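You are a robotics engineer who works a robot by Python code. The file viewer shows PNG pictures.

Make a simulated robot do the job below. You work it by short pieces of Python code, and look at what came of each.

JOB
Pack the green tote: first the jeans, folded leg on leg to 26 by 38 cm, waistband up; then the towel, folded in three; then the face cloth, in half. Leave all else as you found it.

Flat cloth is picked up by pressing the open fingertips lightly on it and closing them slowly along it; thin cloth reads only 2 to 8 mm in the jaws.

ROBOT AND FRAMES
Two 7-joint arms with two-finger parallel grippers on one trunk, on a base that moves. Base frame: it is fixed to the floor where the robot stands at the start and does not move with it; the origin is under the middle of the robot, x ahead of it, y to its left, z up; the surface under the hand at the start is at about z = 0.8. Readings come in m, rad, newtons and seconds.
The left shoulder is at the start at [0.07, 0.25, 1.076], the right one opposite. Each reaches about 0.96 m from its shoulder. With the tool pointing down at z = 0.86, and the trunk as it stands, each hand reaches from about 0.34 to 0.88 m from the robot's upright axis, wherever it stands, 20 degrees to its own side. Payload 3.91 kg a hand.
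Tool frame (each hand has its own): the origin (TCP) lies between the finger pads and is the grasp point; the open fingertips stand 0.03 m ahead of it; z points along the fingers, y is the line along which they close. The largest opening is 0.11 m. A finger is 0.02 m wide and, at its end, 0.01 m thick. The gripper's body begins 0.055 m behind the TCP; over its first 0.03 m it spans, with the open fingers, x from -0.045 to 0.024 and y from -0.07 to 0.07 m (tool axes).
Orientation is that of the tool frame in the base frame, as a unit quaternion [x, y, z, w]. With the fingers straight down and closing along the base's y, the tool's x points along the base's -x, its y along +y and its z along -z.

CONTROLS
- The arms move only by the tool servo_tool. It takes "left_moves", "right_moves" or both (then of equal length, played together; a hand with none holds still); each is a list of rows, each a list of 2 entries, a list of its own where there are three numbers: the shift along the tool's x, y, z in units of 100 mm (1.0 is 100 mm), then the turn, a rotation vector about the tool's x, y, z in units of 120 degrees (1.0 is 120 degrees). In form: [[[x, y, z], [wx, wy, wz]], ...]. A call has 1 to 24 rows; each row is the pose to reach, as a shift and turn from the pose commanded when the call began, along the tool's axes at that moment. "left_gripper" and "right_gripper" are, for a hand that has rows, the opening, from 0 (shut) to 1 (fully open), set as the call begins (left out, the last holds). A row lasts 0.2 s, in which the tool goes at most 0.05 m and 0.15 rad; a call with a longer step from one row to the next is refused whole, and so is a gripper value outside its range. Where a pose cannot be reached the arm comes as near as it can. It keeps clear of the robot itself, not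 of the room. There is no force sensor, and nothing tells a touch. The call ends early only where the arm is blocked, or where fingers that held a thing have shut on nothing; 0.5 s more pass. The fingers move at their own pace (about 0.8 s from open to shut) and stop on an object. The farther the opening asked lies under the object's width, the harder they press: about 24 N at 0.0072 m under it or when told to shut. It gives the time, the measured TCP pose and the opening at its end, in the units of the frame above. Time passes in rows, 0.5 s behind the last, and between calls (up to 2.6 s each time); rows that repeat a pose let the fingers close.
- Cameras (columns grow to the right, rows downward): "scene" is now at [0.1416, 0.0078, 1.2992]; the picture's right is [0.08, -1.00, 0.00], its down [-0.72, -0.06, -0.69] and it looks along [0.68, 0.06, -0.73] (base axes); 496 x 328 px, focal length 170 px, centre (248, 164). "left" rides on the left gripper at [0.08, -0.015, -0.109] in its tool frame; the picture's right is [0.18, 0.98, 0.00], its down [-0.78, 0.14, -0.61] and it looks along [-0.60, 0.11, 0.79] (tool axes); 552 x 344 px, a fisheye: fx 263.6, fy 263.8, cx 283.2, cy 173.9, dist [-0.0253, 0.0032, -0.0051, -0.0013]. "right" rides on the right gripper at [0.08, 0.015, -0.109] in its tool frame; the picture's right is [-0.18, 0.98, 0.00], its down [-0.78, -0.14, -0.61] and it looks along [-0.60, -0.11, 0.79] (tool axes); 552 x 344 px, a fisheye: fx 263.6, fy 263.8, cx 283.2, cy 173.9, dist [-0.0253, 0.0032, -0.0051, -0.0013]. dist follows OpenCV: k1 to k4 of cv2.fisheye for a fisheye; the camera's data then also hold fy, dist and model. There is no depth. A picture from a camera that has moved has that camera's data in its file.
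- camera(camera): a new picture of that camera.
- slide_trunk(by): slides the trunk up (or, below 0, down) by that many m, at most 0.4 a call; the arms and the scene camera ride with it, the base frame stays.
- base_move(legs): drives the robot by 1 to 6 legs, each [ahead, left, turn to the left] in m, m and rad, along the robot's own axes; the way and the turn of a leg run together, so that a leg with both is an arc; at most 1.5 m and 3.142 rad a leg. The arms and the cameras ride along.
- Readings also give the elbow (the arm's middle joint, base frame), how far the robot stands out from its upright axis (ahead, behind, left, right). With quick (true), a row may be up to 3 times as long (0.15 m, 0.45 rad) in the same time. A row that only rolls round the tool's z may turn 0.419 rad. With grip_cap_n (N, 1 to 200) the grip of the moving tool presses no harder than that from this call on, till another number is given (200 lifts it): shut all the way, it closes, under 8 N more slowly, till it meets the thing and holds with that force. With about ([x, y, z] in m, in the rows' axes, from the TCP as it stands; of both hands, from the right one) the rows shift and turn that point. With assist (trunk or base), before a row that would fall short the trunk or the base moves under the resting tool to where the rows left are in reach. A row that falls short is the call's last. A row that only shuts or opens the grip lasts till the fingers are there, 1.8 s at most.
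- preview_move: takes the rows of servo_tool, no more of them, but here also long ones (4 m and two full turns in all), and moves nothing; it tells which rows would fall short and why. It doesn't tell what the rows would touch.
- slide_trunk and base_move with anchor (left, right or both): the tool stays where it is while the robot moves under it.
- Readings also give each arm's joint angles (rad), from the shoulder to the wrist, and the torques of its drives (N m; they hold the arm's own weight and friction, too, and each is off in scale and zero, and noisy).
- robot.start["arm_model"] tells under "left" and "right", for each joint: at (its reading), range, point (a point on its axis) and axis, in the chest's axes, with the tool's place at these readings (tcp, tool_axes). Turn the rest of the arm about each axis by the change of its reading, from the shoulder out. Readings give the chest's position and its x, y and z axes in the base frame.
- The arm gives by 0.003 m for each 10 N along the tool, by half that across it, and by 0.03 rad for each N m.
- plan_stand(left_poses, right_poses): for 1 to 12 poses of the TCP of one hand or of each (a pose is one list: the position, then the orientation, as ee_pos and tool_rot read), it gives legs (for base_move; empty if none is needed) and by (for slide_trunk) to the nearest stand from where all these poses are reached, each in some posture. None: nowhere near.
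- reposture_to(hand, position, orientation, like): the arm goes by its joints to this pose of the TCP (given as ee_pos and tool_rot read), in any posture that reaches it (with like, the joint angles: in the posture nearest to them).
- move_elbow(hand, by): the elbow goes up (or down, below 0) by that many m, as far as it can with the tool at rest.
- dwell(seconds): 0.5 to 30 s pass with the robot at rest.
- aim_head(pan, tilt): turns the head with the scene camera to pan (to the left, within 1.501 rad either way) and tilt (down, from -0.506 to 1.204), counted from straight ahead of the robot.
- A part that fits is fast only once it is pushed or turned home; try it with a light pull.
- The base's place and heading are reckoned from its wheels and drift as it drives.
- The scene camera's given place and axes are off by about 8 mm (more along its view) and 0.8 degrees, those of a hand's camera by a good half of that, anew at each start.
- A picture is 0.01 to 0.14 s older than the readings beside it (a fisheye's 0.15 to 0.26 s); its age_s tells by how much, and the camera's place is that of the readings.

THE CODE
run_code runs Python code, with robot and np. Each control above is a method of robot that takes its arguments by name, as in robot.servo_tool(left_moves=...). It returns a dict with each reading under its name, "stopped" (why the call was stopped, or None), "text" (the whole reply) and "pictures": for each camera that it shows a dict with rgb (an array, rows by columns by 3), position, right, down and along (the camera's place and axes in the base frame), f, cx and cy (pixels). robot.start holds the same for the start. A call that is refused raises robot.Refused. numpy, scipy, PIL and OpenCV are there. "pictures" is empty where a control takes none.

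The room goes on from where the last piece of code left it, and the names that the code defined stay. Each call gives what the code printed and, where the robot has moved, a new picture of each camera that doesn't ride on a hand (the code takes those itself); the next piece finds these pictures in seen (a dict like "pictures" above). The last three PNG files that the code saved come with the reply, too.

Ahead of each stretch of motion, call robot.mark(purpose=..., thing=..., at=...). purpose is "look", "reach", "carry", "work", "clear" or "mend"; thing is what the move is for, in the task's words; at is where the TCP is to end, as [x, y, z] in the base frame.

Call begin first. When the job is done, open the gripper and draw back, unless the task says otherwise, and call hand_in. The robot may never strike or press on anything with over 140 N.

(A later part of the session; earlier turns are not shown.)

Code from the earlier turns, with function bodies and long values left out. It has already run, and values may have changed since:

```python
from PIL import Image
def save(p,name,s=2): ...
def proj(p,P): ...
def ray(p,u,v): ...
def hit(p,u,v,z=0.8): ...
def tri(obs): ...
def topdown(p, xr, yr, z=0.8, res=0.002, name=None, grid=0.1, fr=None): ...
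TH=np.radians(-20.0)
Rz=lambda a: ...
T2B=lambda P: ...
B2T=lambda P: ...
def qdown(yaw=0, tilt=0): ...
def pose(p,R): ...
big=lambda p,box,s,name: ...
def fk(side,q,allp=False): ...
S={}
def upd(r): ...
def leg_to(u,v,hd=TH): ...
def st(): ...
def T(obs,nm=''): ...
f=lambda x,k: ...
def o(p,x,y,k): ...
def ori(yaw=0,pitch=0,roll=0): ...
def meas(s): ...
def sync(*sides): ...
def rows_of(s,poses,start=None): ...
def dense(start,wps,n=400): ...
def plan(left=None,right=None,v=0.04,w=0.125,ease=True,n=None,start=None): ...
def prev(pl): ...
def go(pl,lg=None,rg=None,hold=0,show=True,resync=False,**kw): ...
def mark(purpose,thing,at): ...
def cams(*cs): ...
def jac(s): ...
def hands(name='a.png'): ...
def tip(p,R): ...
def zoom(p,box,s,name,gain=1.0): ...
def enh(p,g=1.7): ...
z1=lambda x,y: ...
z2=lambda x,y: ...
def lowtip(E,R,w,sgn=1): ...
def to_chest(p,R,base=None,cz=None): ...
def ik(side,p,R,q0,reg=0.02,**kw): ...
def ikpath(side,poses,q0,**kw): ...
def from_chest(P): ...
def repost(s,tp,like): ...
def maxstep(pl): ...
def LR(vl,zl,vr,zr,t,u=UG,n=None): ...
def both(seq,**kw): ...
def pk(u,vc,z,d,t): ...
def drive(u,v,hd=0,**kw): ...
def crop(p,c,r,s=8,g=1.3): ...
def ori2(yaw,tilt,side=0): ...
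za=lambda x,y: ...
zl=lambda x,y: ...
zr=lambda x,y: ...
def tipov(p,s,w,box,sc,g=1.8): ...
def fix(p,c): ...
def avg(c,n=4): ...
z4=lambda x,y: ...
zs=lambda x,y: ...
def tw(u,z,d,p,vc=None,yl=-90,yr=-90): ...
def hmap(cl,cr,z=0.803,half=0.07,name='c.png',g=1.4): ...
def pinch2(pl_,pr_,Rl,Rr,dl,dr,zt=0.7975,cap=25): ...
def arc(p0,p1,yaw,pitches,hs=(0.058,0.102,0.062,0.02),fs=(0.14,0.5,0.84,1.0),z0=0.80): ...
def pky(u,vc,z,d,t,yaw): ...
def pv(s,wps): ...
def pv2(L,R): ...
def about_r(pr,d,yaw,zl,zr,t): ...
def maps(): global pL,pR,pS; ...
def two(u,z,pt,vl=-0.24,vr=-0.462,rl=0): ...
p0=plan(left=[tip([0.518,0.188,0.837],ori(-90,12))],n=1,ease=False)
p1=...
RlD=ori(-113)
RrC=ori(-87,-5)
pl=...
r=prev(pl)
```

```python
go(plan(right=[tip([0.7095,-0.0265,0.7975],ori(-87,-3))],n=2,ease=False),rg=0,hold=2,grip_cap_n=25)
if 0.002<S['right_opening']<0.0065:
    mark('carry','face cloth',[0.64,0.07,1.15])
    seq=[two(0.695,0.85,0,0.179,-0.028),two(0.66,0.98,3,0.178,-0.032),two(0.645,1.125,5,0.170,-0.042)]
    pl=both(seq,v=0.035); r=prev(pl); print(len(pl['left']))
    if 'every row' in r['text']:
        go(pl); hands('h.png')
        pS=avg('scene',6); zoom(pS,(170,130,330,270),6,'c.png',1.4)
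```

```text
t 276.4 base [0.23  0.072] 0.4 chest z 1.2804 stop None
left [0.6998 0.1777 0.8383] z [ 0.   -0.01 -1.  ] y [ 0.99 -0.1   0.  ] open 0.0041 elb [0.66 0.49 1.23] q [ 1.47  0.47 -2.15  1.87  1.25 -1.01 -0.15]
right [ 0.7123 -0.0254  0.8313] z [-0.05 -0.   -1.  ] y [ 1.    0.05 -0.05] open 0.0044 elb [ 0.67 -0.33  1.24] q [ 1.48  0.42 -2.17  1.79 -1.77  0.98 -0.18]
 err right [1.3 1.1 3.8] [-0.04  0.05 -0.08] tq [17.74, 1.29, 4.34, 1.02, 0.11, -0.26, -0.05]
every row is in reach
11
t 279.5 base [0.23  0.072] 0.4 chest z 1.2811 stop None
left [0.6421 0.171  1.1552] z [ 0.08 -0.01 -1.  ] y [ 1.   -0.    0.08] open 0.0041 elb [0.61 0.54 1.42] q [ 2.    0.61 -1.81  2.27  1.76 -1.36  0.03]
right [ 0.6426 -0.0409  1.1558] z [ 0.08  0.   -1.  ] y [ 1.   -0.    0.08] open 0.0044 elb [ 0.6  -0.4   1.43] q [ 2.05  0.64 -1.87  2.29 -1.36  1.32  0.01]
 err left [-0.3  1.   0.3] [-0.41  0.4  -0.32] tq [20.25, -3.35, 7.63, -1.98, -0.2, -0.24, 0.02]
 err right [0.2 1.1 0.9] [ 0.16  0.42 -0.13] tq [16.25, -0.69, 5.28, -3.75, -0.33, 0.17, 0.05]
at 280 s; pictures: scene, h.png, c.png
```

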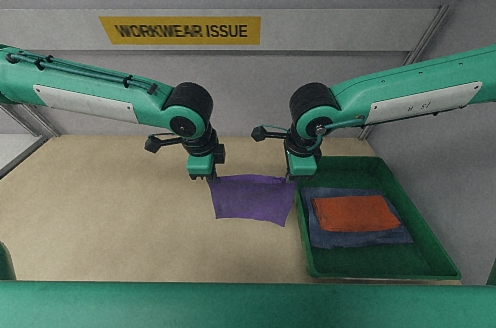

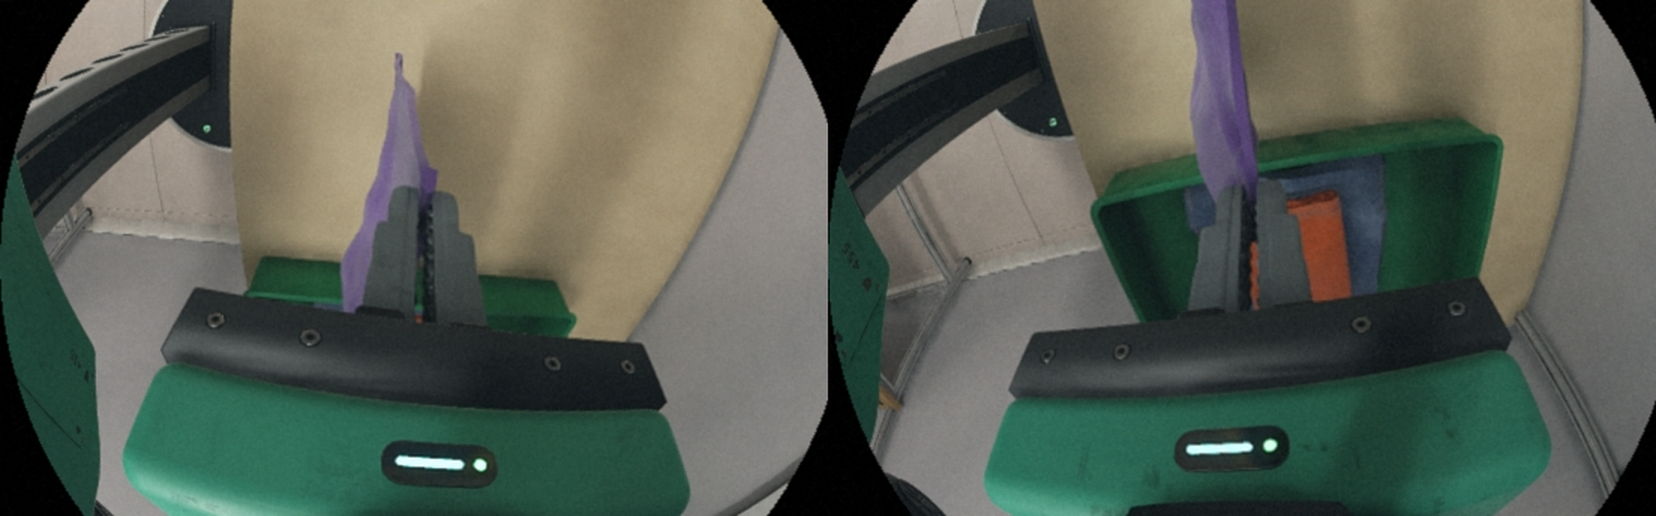

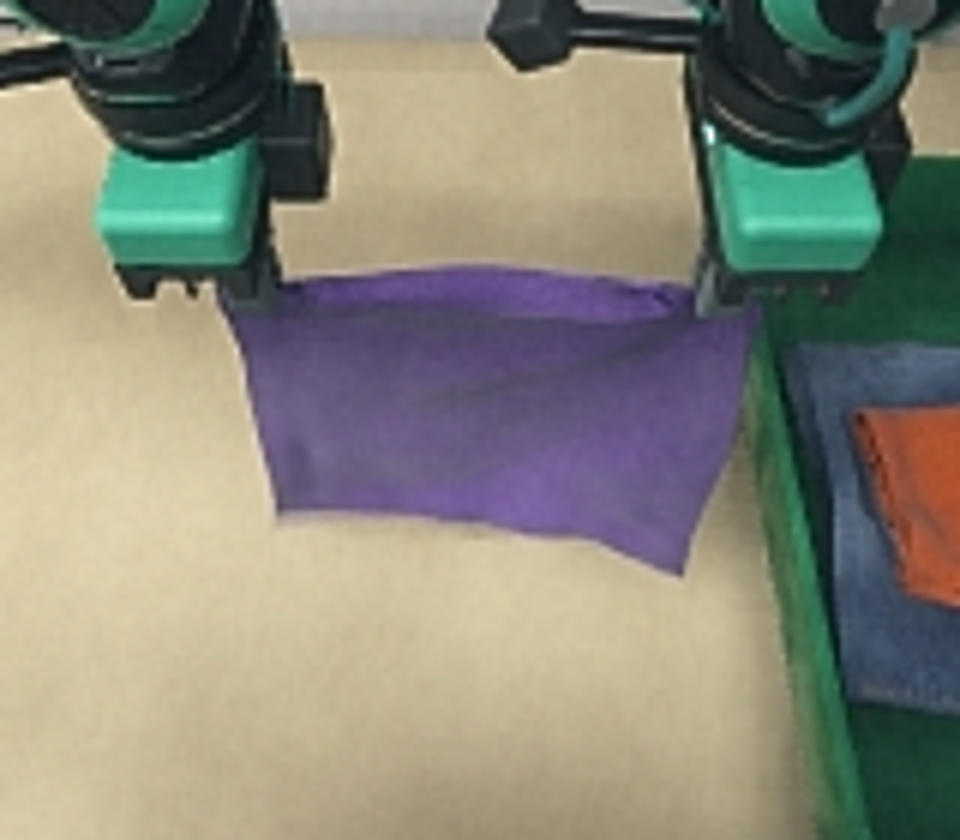

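```python
pR=avg('right',8); pS=avg('scene',8); pL=avg('left',6)
ims=[]
for z in (0.845,0.86):
    a=topdown(enh(pR,1.5),(0.58,0.80),(-0.54,-0.16),fr=T2B,res=0.0005,grid=0.02,z=z)[:438,:758]
    b=topdown(enh(pS,1.5),(0.58,0.80),(-0.54,-0.16),fr=T2B,res=0.0005,grid=0.02,z=z)[:438,:758]
    ims.append(np.vstack([a,b]))
Image.fromarray(np.hstack(ims)).save('c.png')
T([(pL,398/1.5,54/1.5),(pS,170+278/6,130+517/6)],'bottom-left')
```

```text
bottom-left [0.64   0.1935 0.8936] [array([1.6, 2.4]), array([-0.9,  0.7])]
at 282 s; pictures: c.png
```

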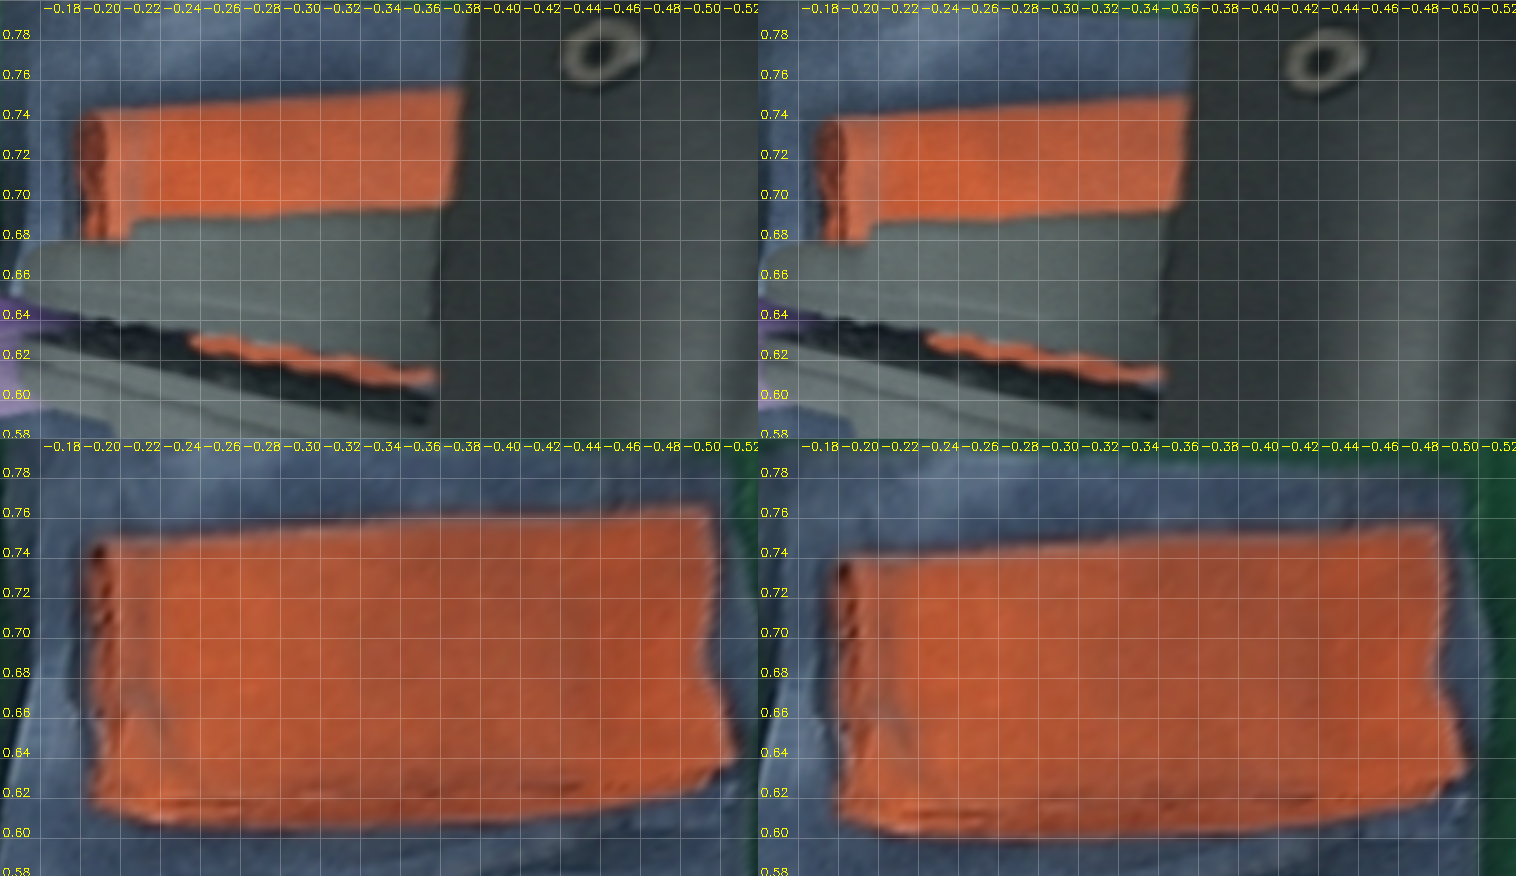

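```python
YW=2.5
def fc(u,z,pt,vc=-0.351,d=0.211,yw=YW,du=0,dz=0):
    c,s=np.cos(np.radians(yw)),np.sin(np.radians(yw)); R=Rz(np.radians(yw))@ori(-90,pt)
    return tip([u-s*d/2,vc+c*d/2,z],R),tip([u+s*d/2+du,vc-c*d/2,z+dz],R)
x,y,h=S['robot x, y, heading']; b0=B2T([x,y,0]); dth=np.radians(25)+(h-TH)
def pre(pr):
    Q=Rz(dth); return tuple((b0+Q@(p-b0),Q@R) for p,R in pr)
tgt=pre(fc(0.61,1.143,5)); print([np.round(p,3) for p,R in tgt])
mid=two(0.665,1.148,5,0.125,-0.086)
pl=both([mid,tgt],v=0.035); r=prev(pl); print(len(pl['left']))
if 'every row' in r['text']:
    mark('carry','face cloth',[0.61,-0.351,1.17])
    go(pl,show=False); drive(b0[0],b0[1],hd=-25)
    hands('h.png'); pS=avg('scene',8)
    topdown(enh(pS,1.4),(0.45,0.95),(-0.62,-0.08),fr=T2B,res=0.0006,grid=0.05,z=0.855,name='c.png')
```

```text
[array([ 0.703, -0.055,  1.173]), array([ 0.802, -0.242,  1.173])]
every row is in reach
9
t 287.0 base [0.23  0.072] -25.3 chest z 1.2805 stop None
left [ 0.6018 -0.2465  1.1743] z [ 0.09  0.   -1.  ] y [1.   0.04 0.09] open 0.0041 elb [0.72 0.09 1.44] q [ 2.   -0.   -1.78  1.67  1.9  -1.38  0.51]
right [ 0.6105 -0.4576  1.1734] z [ 0.09  0.   -1.  ] y [1.   0.04 0.09] open 0.0041 elb [ 0.24 -0.57  1.37] q [ 1.99  1.   -1.89  1.86 -1.38  1.47 -1.23]
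out [0.63, 0.29, 0.31, 0.66]
at 288 s; pictures: scene, h.png, c.png
```

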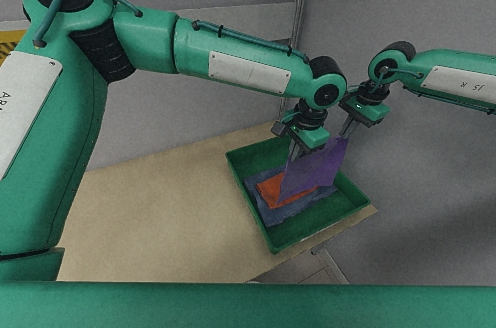

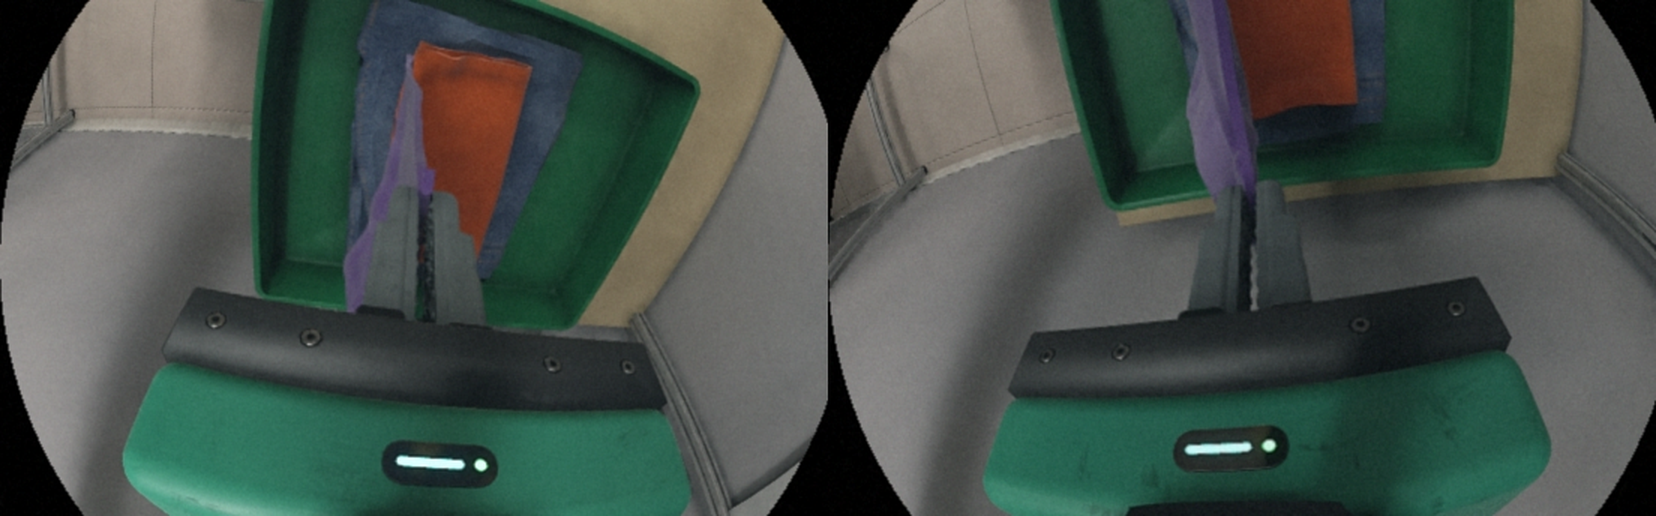

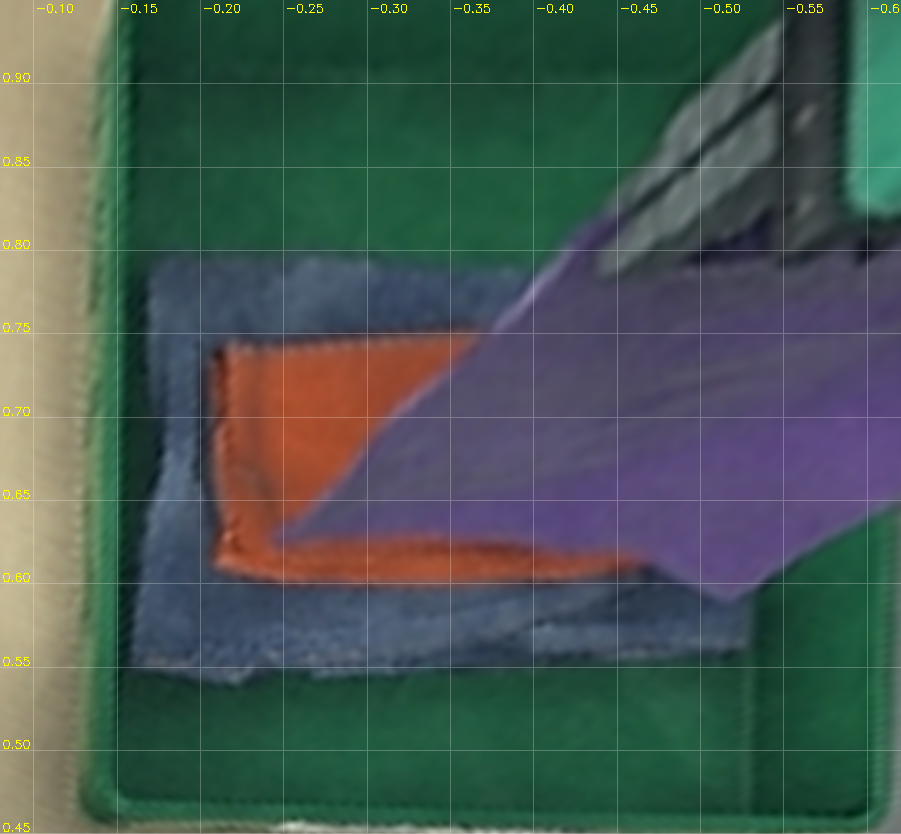

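```python
mark('work','face cloth',[0.74,-0.351,0.98])
pl=both([fc(0.618,1.10,6),fc(0.632,1.077,8),fc(0.68,1.033,12),fc(0.735,0.975,17),fc(0.745,0.948,20)],v=0.022)
r=prev(pl); print(len(pl['left']))
def tmaps(z=0.858):
    global pR,pL,pS
    pR=avg('right',6); pL=avg('left',6); pS=avg('scene',8)
    ims=[topdown(enh(p,g),(0.56,0.80),(-0.54,-0.18),fr=T2B,res=0.0005,grid=0.02,z=z)[:478,:718] for p,g in((pL,1.5),(pR,2.0),(pS,1.5))]
    Image.fromarray(np.vstack([np.hstack(ims[:2]),np.hstack([ims[2],ims[2]*0])])).save('c.png')
if 'every row' in r['text']:
    go(pl); print(S['stands out']); hands('h.png'); tmaps()
```

```text
every row is in reach
13
t 291.1 base [0.23  0.072] -25.3 chest z 1.2788 stop None
left [ 0.7305 -0.245   0.9763] z [ 0.34  0.02 -0.94] y [0.94 0.04 0.34] open 0.0041 elb [0.74 0.06 1.35] q [ 1.77 -0.06 -2.14  1.52  1.48 -1.16  0.52]
right [ 0.7396 -0.4562  0.9766] z [ 0.34  0.02 -0.94] y [0.94 0.04 0.34] open 0.0041 elb [ 0.34 -0.56  1.29] q [ 1.62  0.79 -1.96  1.59 -1.67  0.89 -1.21]
 err left [0.3 1.  0.1] [0.1  0.07 0.  ] tq [26.59, 0.88, 9.2, -2.11, -0.17, -0.21, -0.09]
 err right [0.3 0.6 0.4] [0.13 0.19 0.19] tq [22.5, 1.72, 8.14, -1.72, -0.25, -0.47, -0.1]
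[0.73, 0.29, 0.31, 0.6]
at 291 s; pictures: scene, h.png, c.png
```

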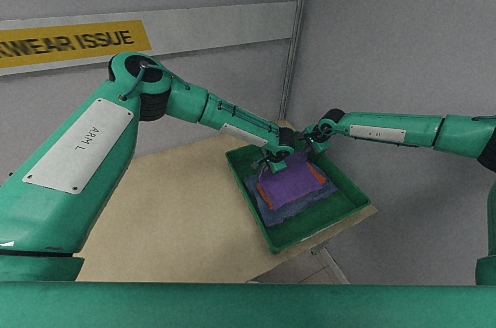

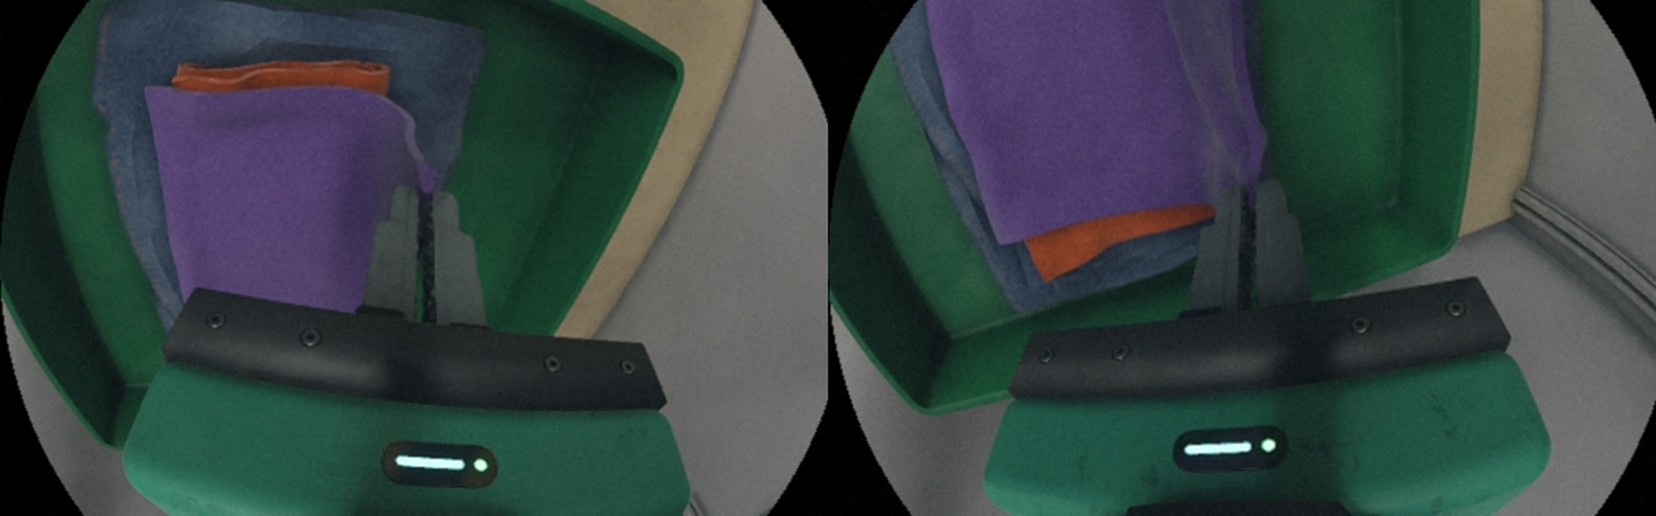

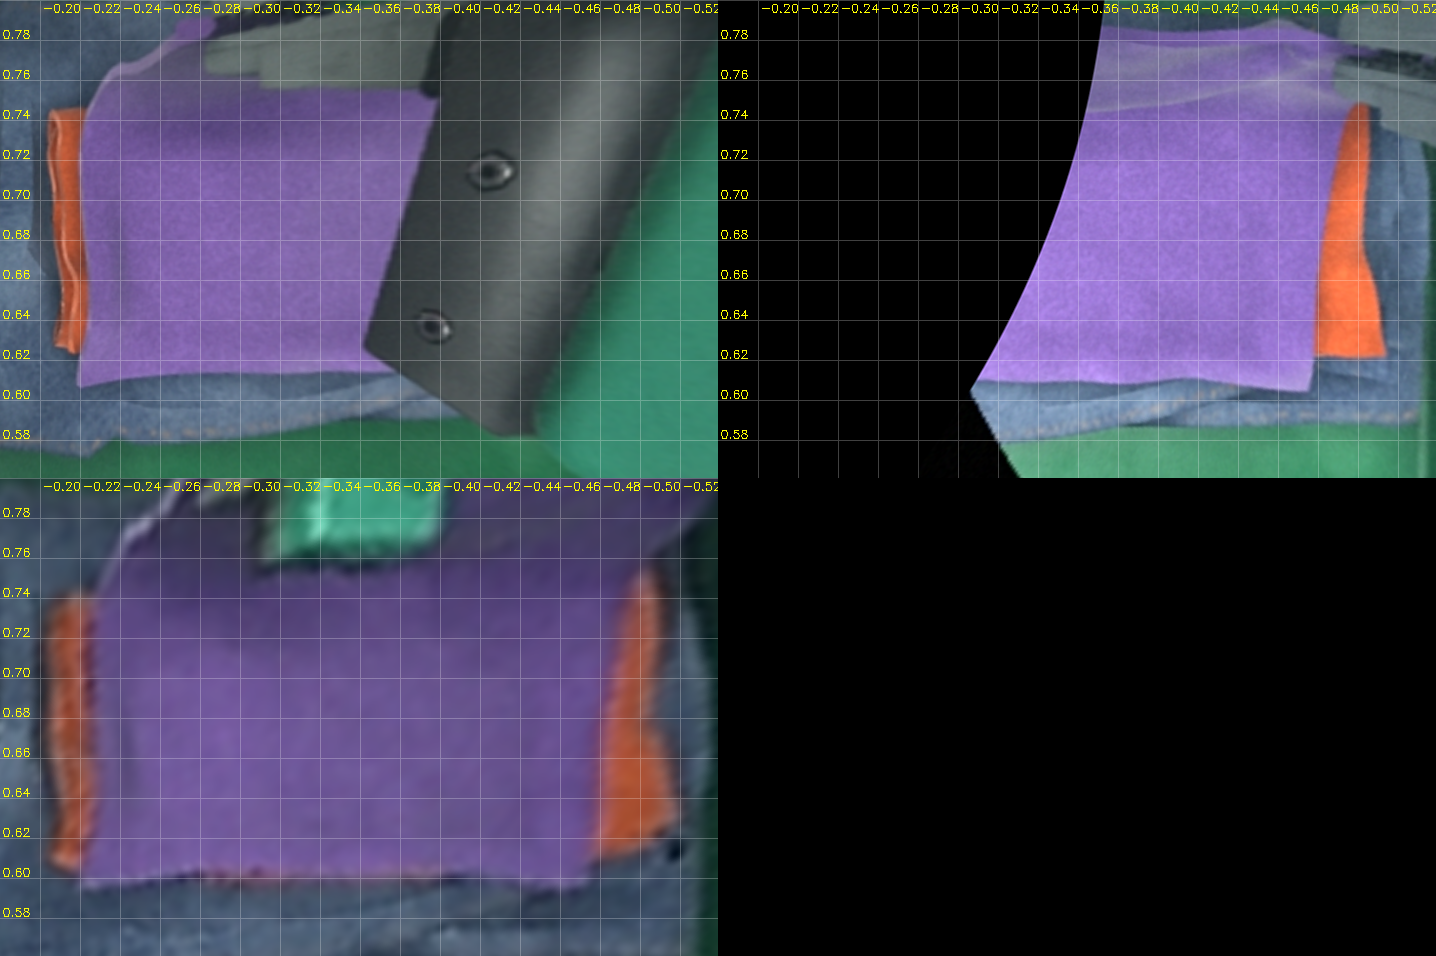

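```python
pl=both([fc(0.712,0.936,26,vc=-0.349,yw=1.5),fc(0.662,0.908,34,vc=-0.347,yw=0.3),fc(0.628,0.873,39,vc=-0.3455,yw=-0.5)],v=0.02)
r=prev(pl); print(len(pl['left']))
def low(pl):
    for s in pl:
        out=[]
        for p,R in pl[s]:
            c=np.array([p+R@np.array([x,y,z]) for x in(-0.045,0.024) for y in(-0.07,0.07) for z in(-0.055,)])
            i=c[:,2].argmin(); out.append(np.round(c[i],3).tolist())
        print(s,out)
low(pl)
if 'every row' in r['text']:
    go(pl); print(S['stands out']); hands('h.png'); tmaps(0.853)
```

```text
every row is in reach
9
left [[0.636, -0.225, 0.999], [0.618, -0.223, 0.988], [0.601, -0.222, 0.977], [0.584, -0.22, 0.964], [0.568, -0.219, 0.951], [0.553, -0.218, 0.937], [0.539, -0.217, 0.921], [0.527, -0.216, 0.904], [0.521, -0.284, 0.895]]
right [[0.644, -0.436, 0.999], [0.624, -0.434, 0.988], [0.606, -0.432, 0.977], [0.588, -0.431, 0.964], [0.57, -0.43, 0.951], [0.554, -0.429, 0.937], [0.539, -0.428, 0.921], [0.526, -0.427, 0.904], [0.519, -0.495, 0.895]]
t 293.5 base [0.23  0.072] -25.3 chest z 1.2802 stop None
left [ 0.611  -0.2394  0.8961] z [ 0.63 -0.   -0.78] y [ 0.78 -0.    0.63] open 0.0041 elb [0.7  0.01 1.22] q [ 1.44 -0.21 -2.09  1.61  0.93 -1.6   0.88]
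right [ 0.6079 -0.4503  0.8971] z [ 0.63 -0.   -0.78] y [ 0.78 -0.    0.63] open 0.0037 elb [ 0.19 -0.58  1.23] q [ 1.32  1.14 -1.93  1.97 -2.55  0.55 -0.63]
 err left [ 1.   0.5 -0.2] [-0.01 -0.03  0.27] tq [23.64, -2.55, 9.0, 2.71, -0.43, -0.41, -0.04]
 err right [-0.3  0.5  0.8] [-0.01  0.15  0.2 ] tq [15.07, 5.11, 7.03, 2.14, -0.36, -0.68, 0.07]
[0.6, 0.29, 0.32, 0.69]
at 293 s; pictures: scene, h.png, c.png
```

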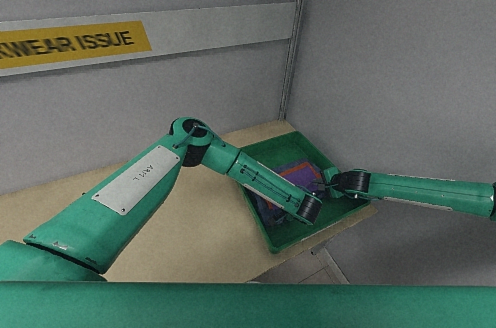

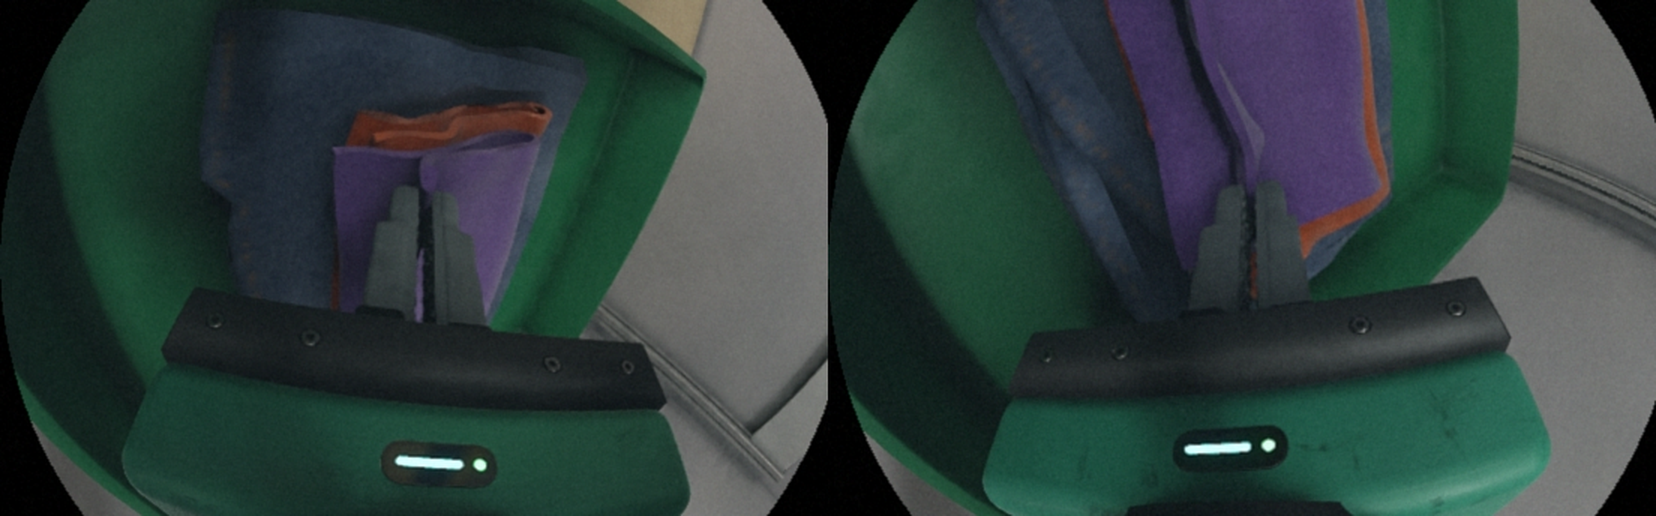

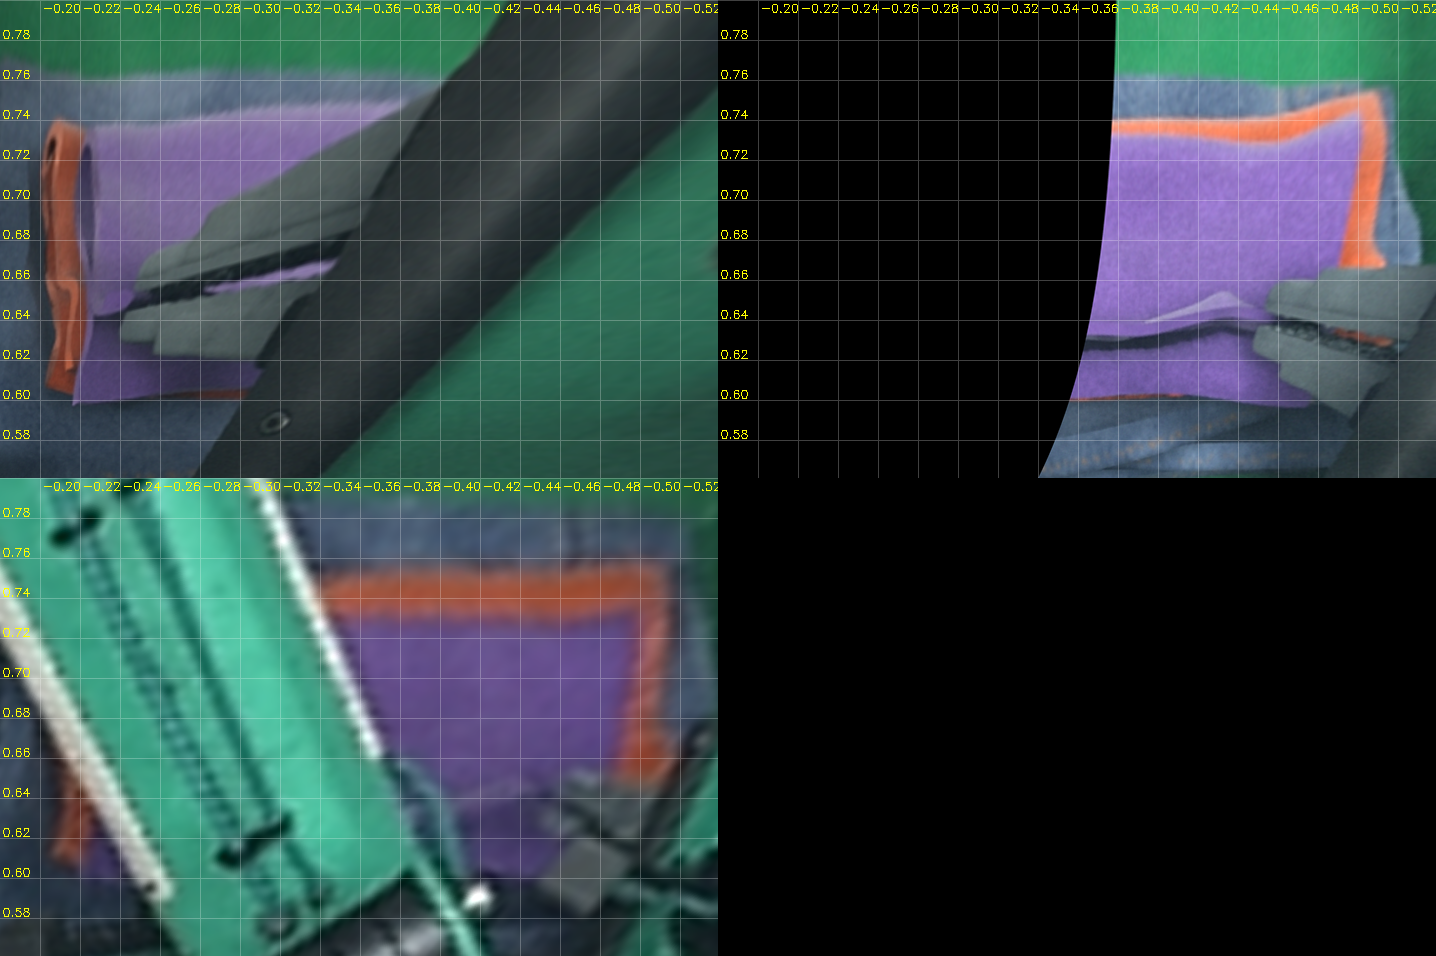

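```python
mark('clear','face cloth',[0.62,-0.33,1.06])
kw=dict(vc=-0.3455,yw=-0.5)
p0=both([fc(0.626,0.8745,39,**kw)],n=1,ease=False); p0={s:p0[s]*2 for s in p0}
p1=both([fc(0.603,0.880,39,**kw),fc(0.588,0.912,35,**kw),fc(0.61,0.975,18,vc=-0.335,d=0.225,yw=-2),fc(0.64,1.04,4,vc=-0.32,d=0.25,yw=-5)],v=0.025,start={s:p0[s][-1] for s in p0})
pl={s:p0[s]+p1[s] for s in p0}; print(len(pl['left'])); low(pl)
r=prev(pl)
if 'every row' in r['text']:
    go(pl,lg=0.027,rg=0.027); print(S['stands out']); hands('h.png'); tmaps(0.856)
```

```text
12
left [[0.519, -0.284, 0.897], [0.519, -0.284, 0.897], [0.506, -0.284, 0.898], [0.488, -0.284, 0.915], [0.482, -0.284, 0.943], [0.49, -0.28, 0.975], [0.503, -0.273, 1.004], [0.518, -0.265, 1.031], [0.532, -0.257, 1.058], [0.547, -0.248, 1.083], [0.563, -0.239, 1.108], [0.572, -0.234, 1.12]]
right [[0.517, -0.495, 0.897], [0.517, -0.495, 0.897], [0.505, -0.495, 0.898], [0.486, -0.495, 0.915], [0.481, -0.495, 0.943], [0.487, -0.493, 0.975], [0.498, -0.491, 1.004], [0.511, -0.489, 1.031], [0.521, -0.487, 1.058], [0.532, -0.485, 1.083], [0.544, -0.484, 1.108], [0.55, -0.483, 1.12]]
every row is in reach
t 296.4 base [0.23  0.072] -25.3 chest z 1.2783 stop None
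left [ 0.6493 -0.1942  1.0702] z [ 0.07 -0.01 -1.  ] y [ 0.99 -0.09  0.07] open 0.0269 elb [0.78 0.15 1.28] q [ 1.57  0.19 -1.61  1.79  1.49 -1.55  0.39]
right [ 0.6266 -0.4441  1.0703] z [ 0.07 -0.01 -1.  ] y [ 0.99 -0.09  0.07] open 0.0269 elb [ 0.27 -0.57  1.33] q [ 1.81  0.95 -1.92  1.86 -1.52  1.32 -1.04]
 err left [0.5 1.  0.3] [-0.03  0.09 -0.1 ] tq [25.31, -0.47, 10.82, 1.53, -0.02, 0.11, -0.04]
 err right [-0.4  0.3  0.4] [-0.09 -0.16 -0.01] tq [19.17, -0.69, 7.9, -1.46, -0.15, -0.18, -0.07]
[0.64, 0.29, 0.36, 0.65]
at 296 s; pictures: scene, h.png, c.png
```

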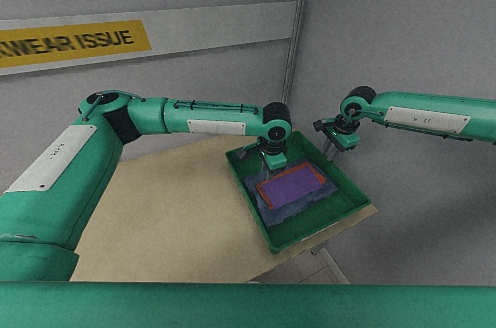

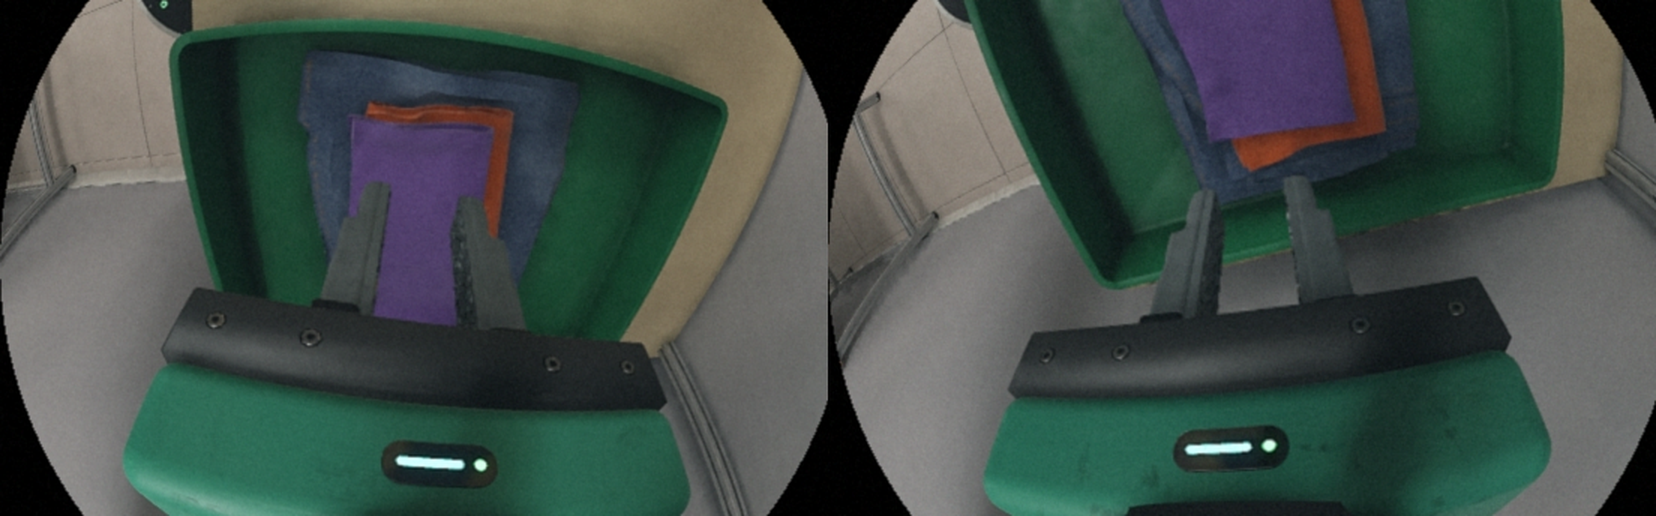

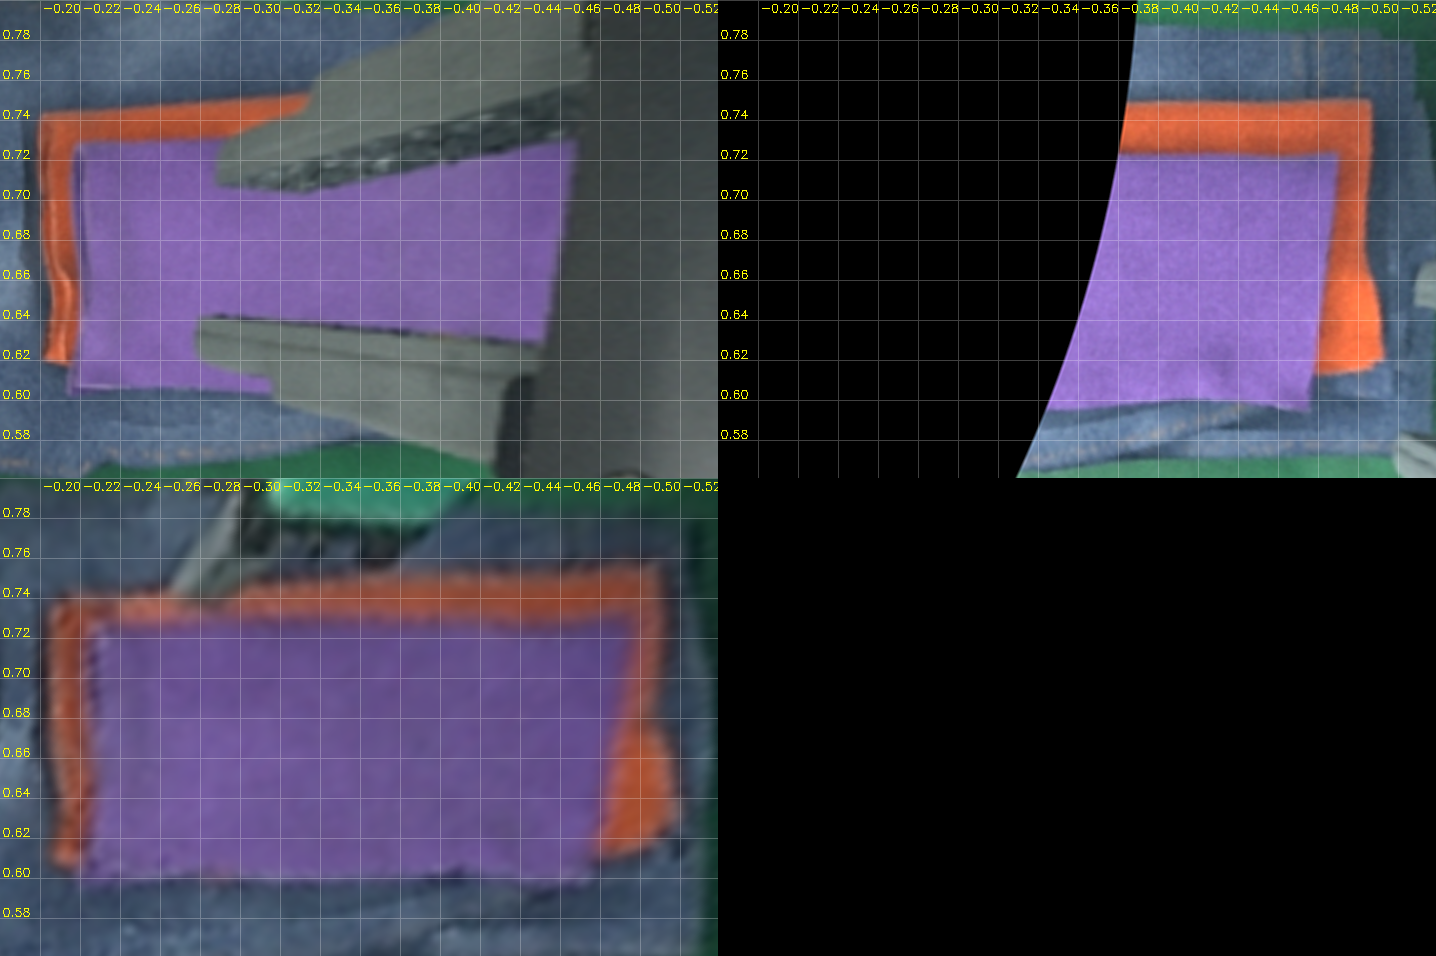

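```python
mark('clear','green tote',[0.55,-0.14,1.13])
pl=plan(left=[tip([0.62,0.04,1.09],ori(-95,5))],right=[tip([0.52,-0.33,1.10],ori(-105,5))],v=0.04)
r=prev(pl); print(len(pl['left']))
if 'every row' in r['text']:
    go(pl,lg=0.11,rg=0.11,grip_cap_n=200); print(S['stands out'])
    pS=avg('scene',12); zoom(pS,(215,120,385,265),6,'a.png',1.5)
    topdown(enh(pS,1.6),(0.44,1.02),(-0.64,-0.08),fr=T2B,res=0.0007,grid=0.05,z=0.825,name='b.png')
    hands('h.png')
```

```text
every row is in reach
8
t 299.1 base [0.23  0.072] -25.3 chest z 1.2798 stop None
left [0.6186 0.0409 1.1198] z [ 0.08 -0.   -1.  ] y [ 0.99 -0.09  0.08] open 0.1102 elb [0.79 0.36 1.31] q [ 1.67  0.73 -1.56  2.45  1.6  -1.61  0.5 ]
right [ 0.5175 -0.3275  1.1305] z [ 0.09 -0.   -1.  ] y [ 0.96 -0.25  0.09] open 0.1102 elb [ 0.23 -0.58  1.35] q [ 1.94  1.05 -1.85  2.33 -1.48  1.42 -0.5 ]
 err left [ 1.2  0.9 -0.1] [-0.02  0.26 -0.26] tq [19.03, -1.98, 7.91, -0.09, -0.01, -0.08, 0.01]
 err right [0.1 2.5 0.6] [-0.19 -0.12  0.23] tq [14.2, -2.66, 5.91, -2.56, -0.26, -0.29, 0.02]
[0.5, 0.29, 0.57, 0.66]
at 299 s; pictures: scene, a.png, b.png, h.png
```

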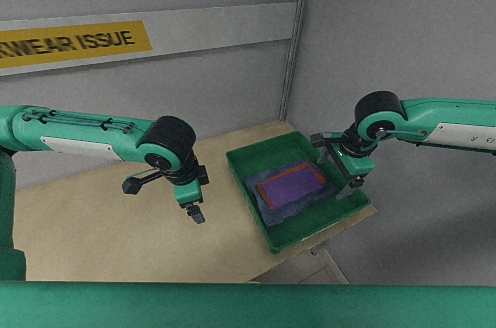

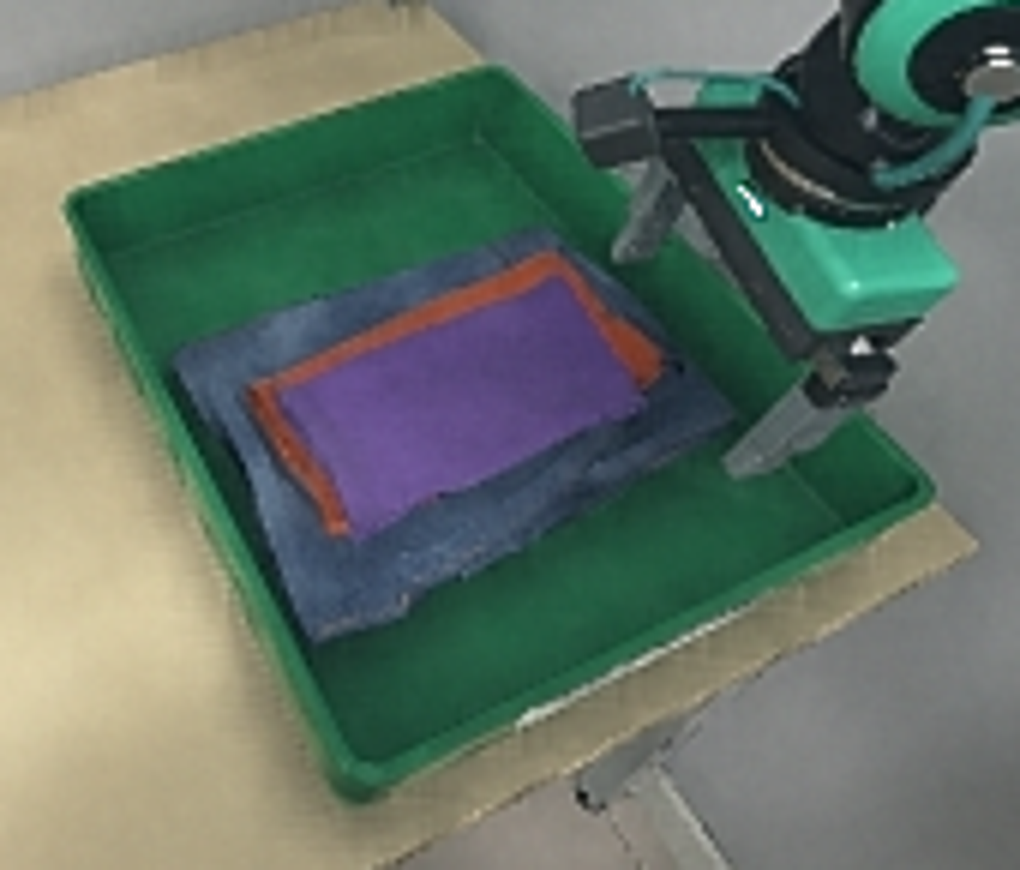

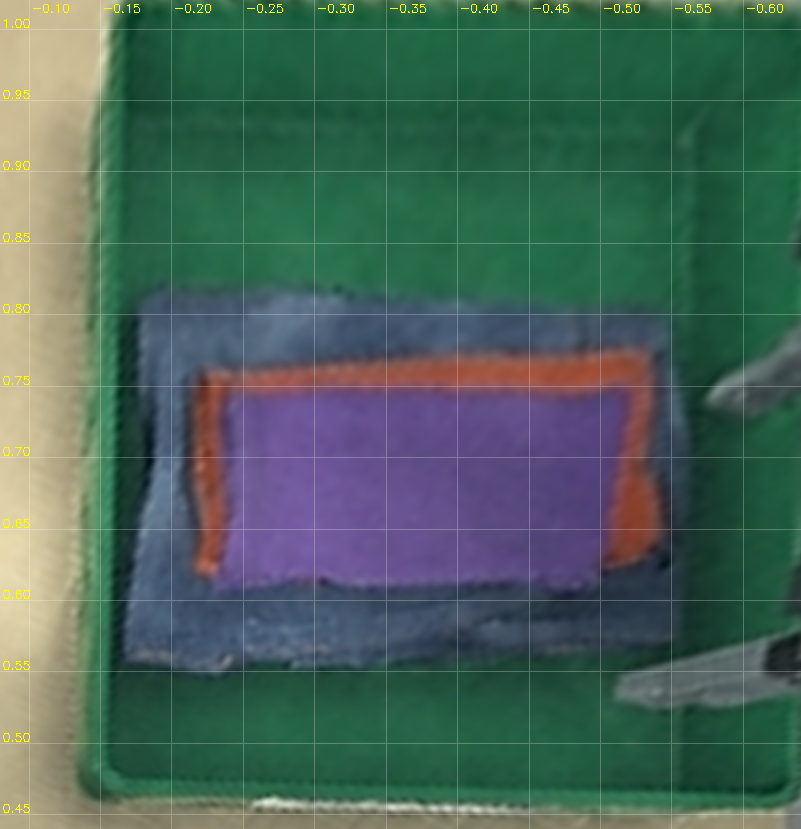

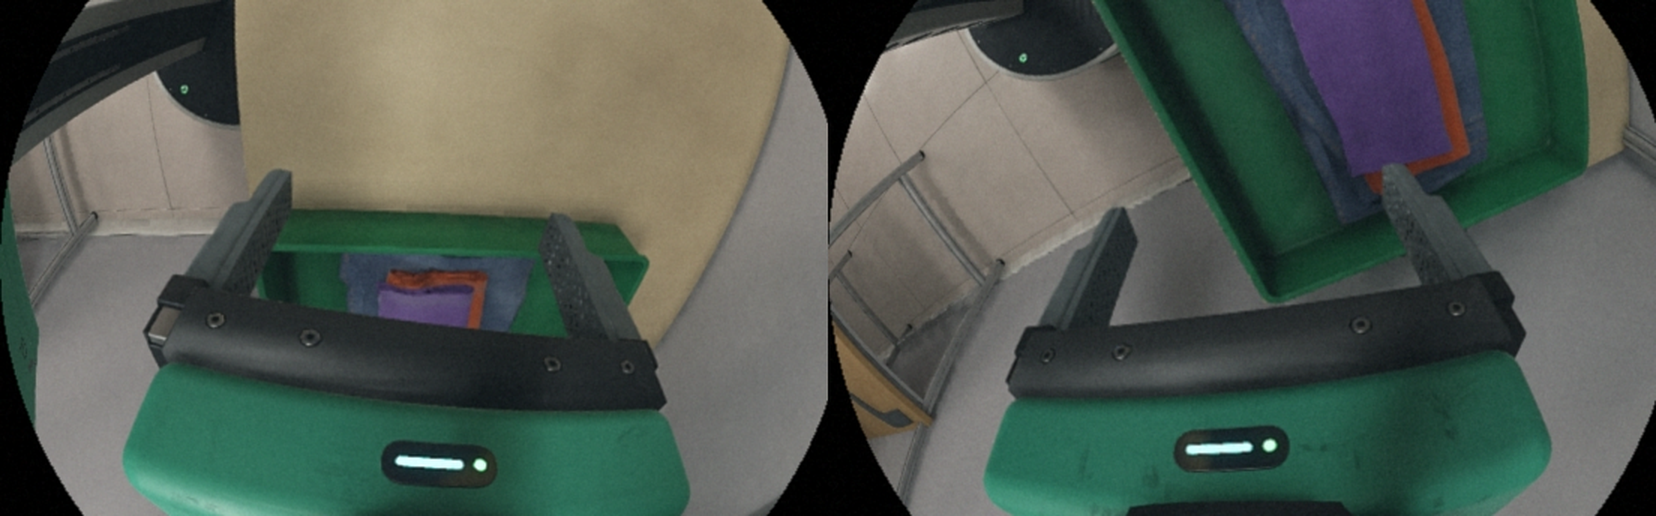

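Request:
hand_in()

```text
Handed in.
```

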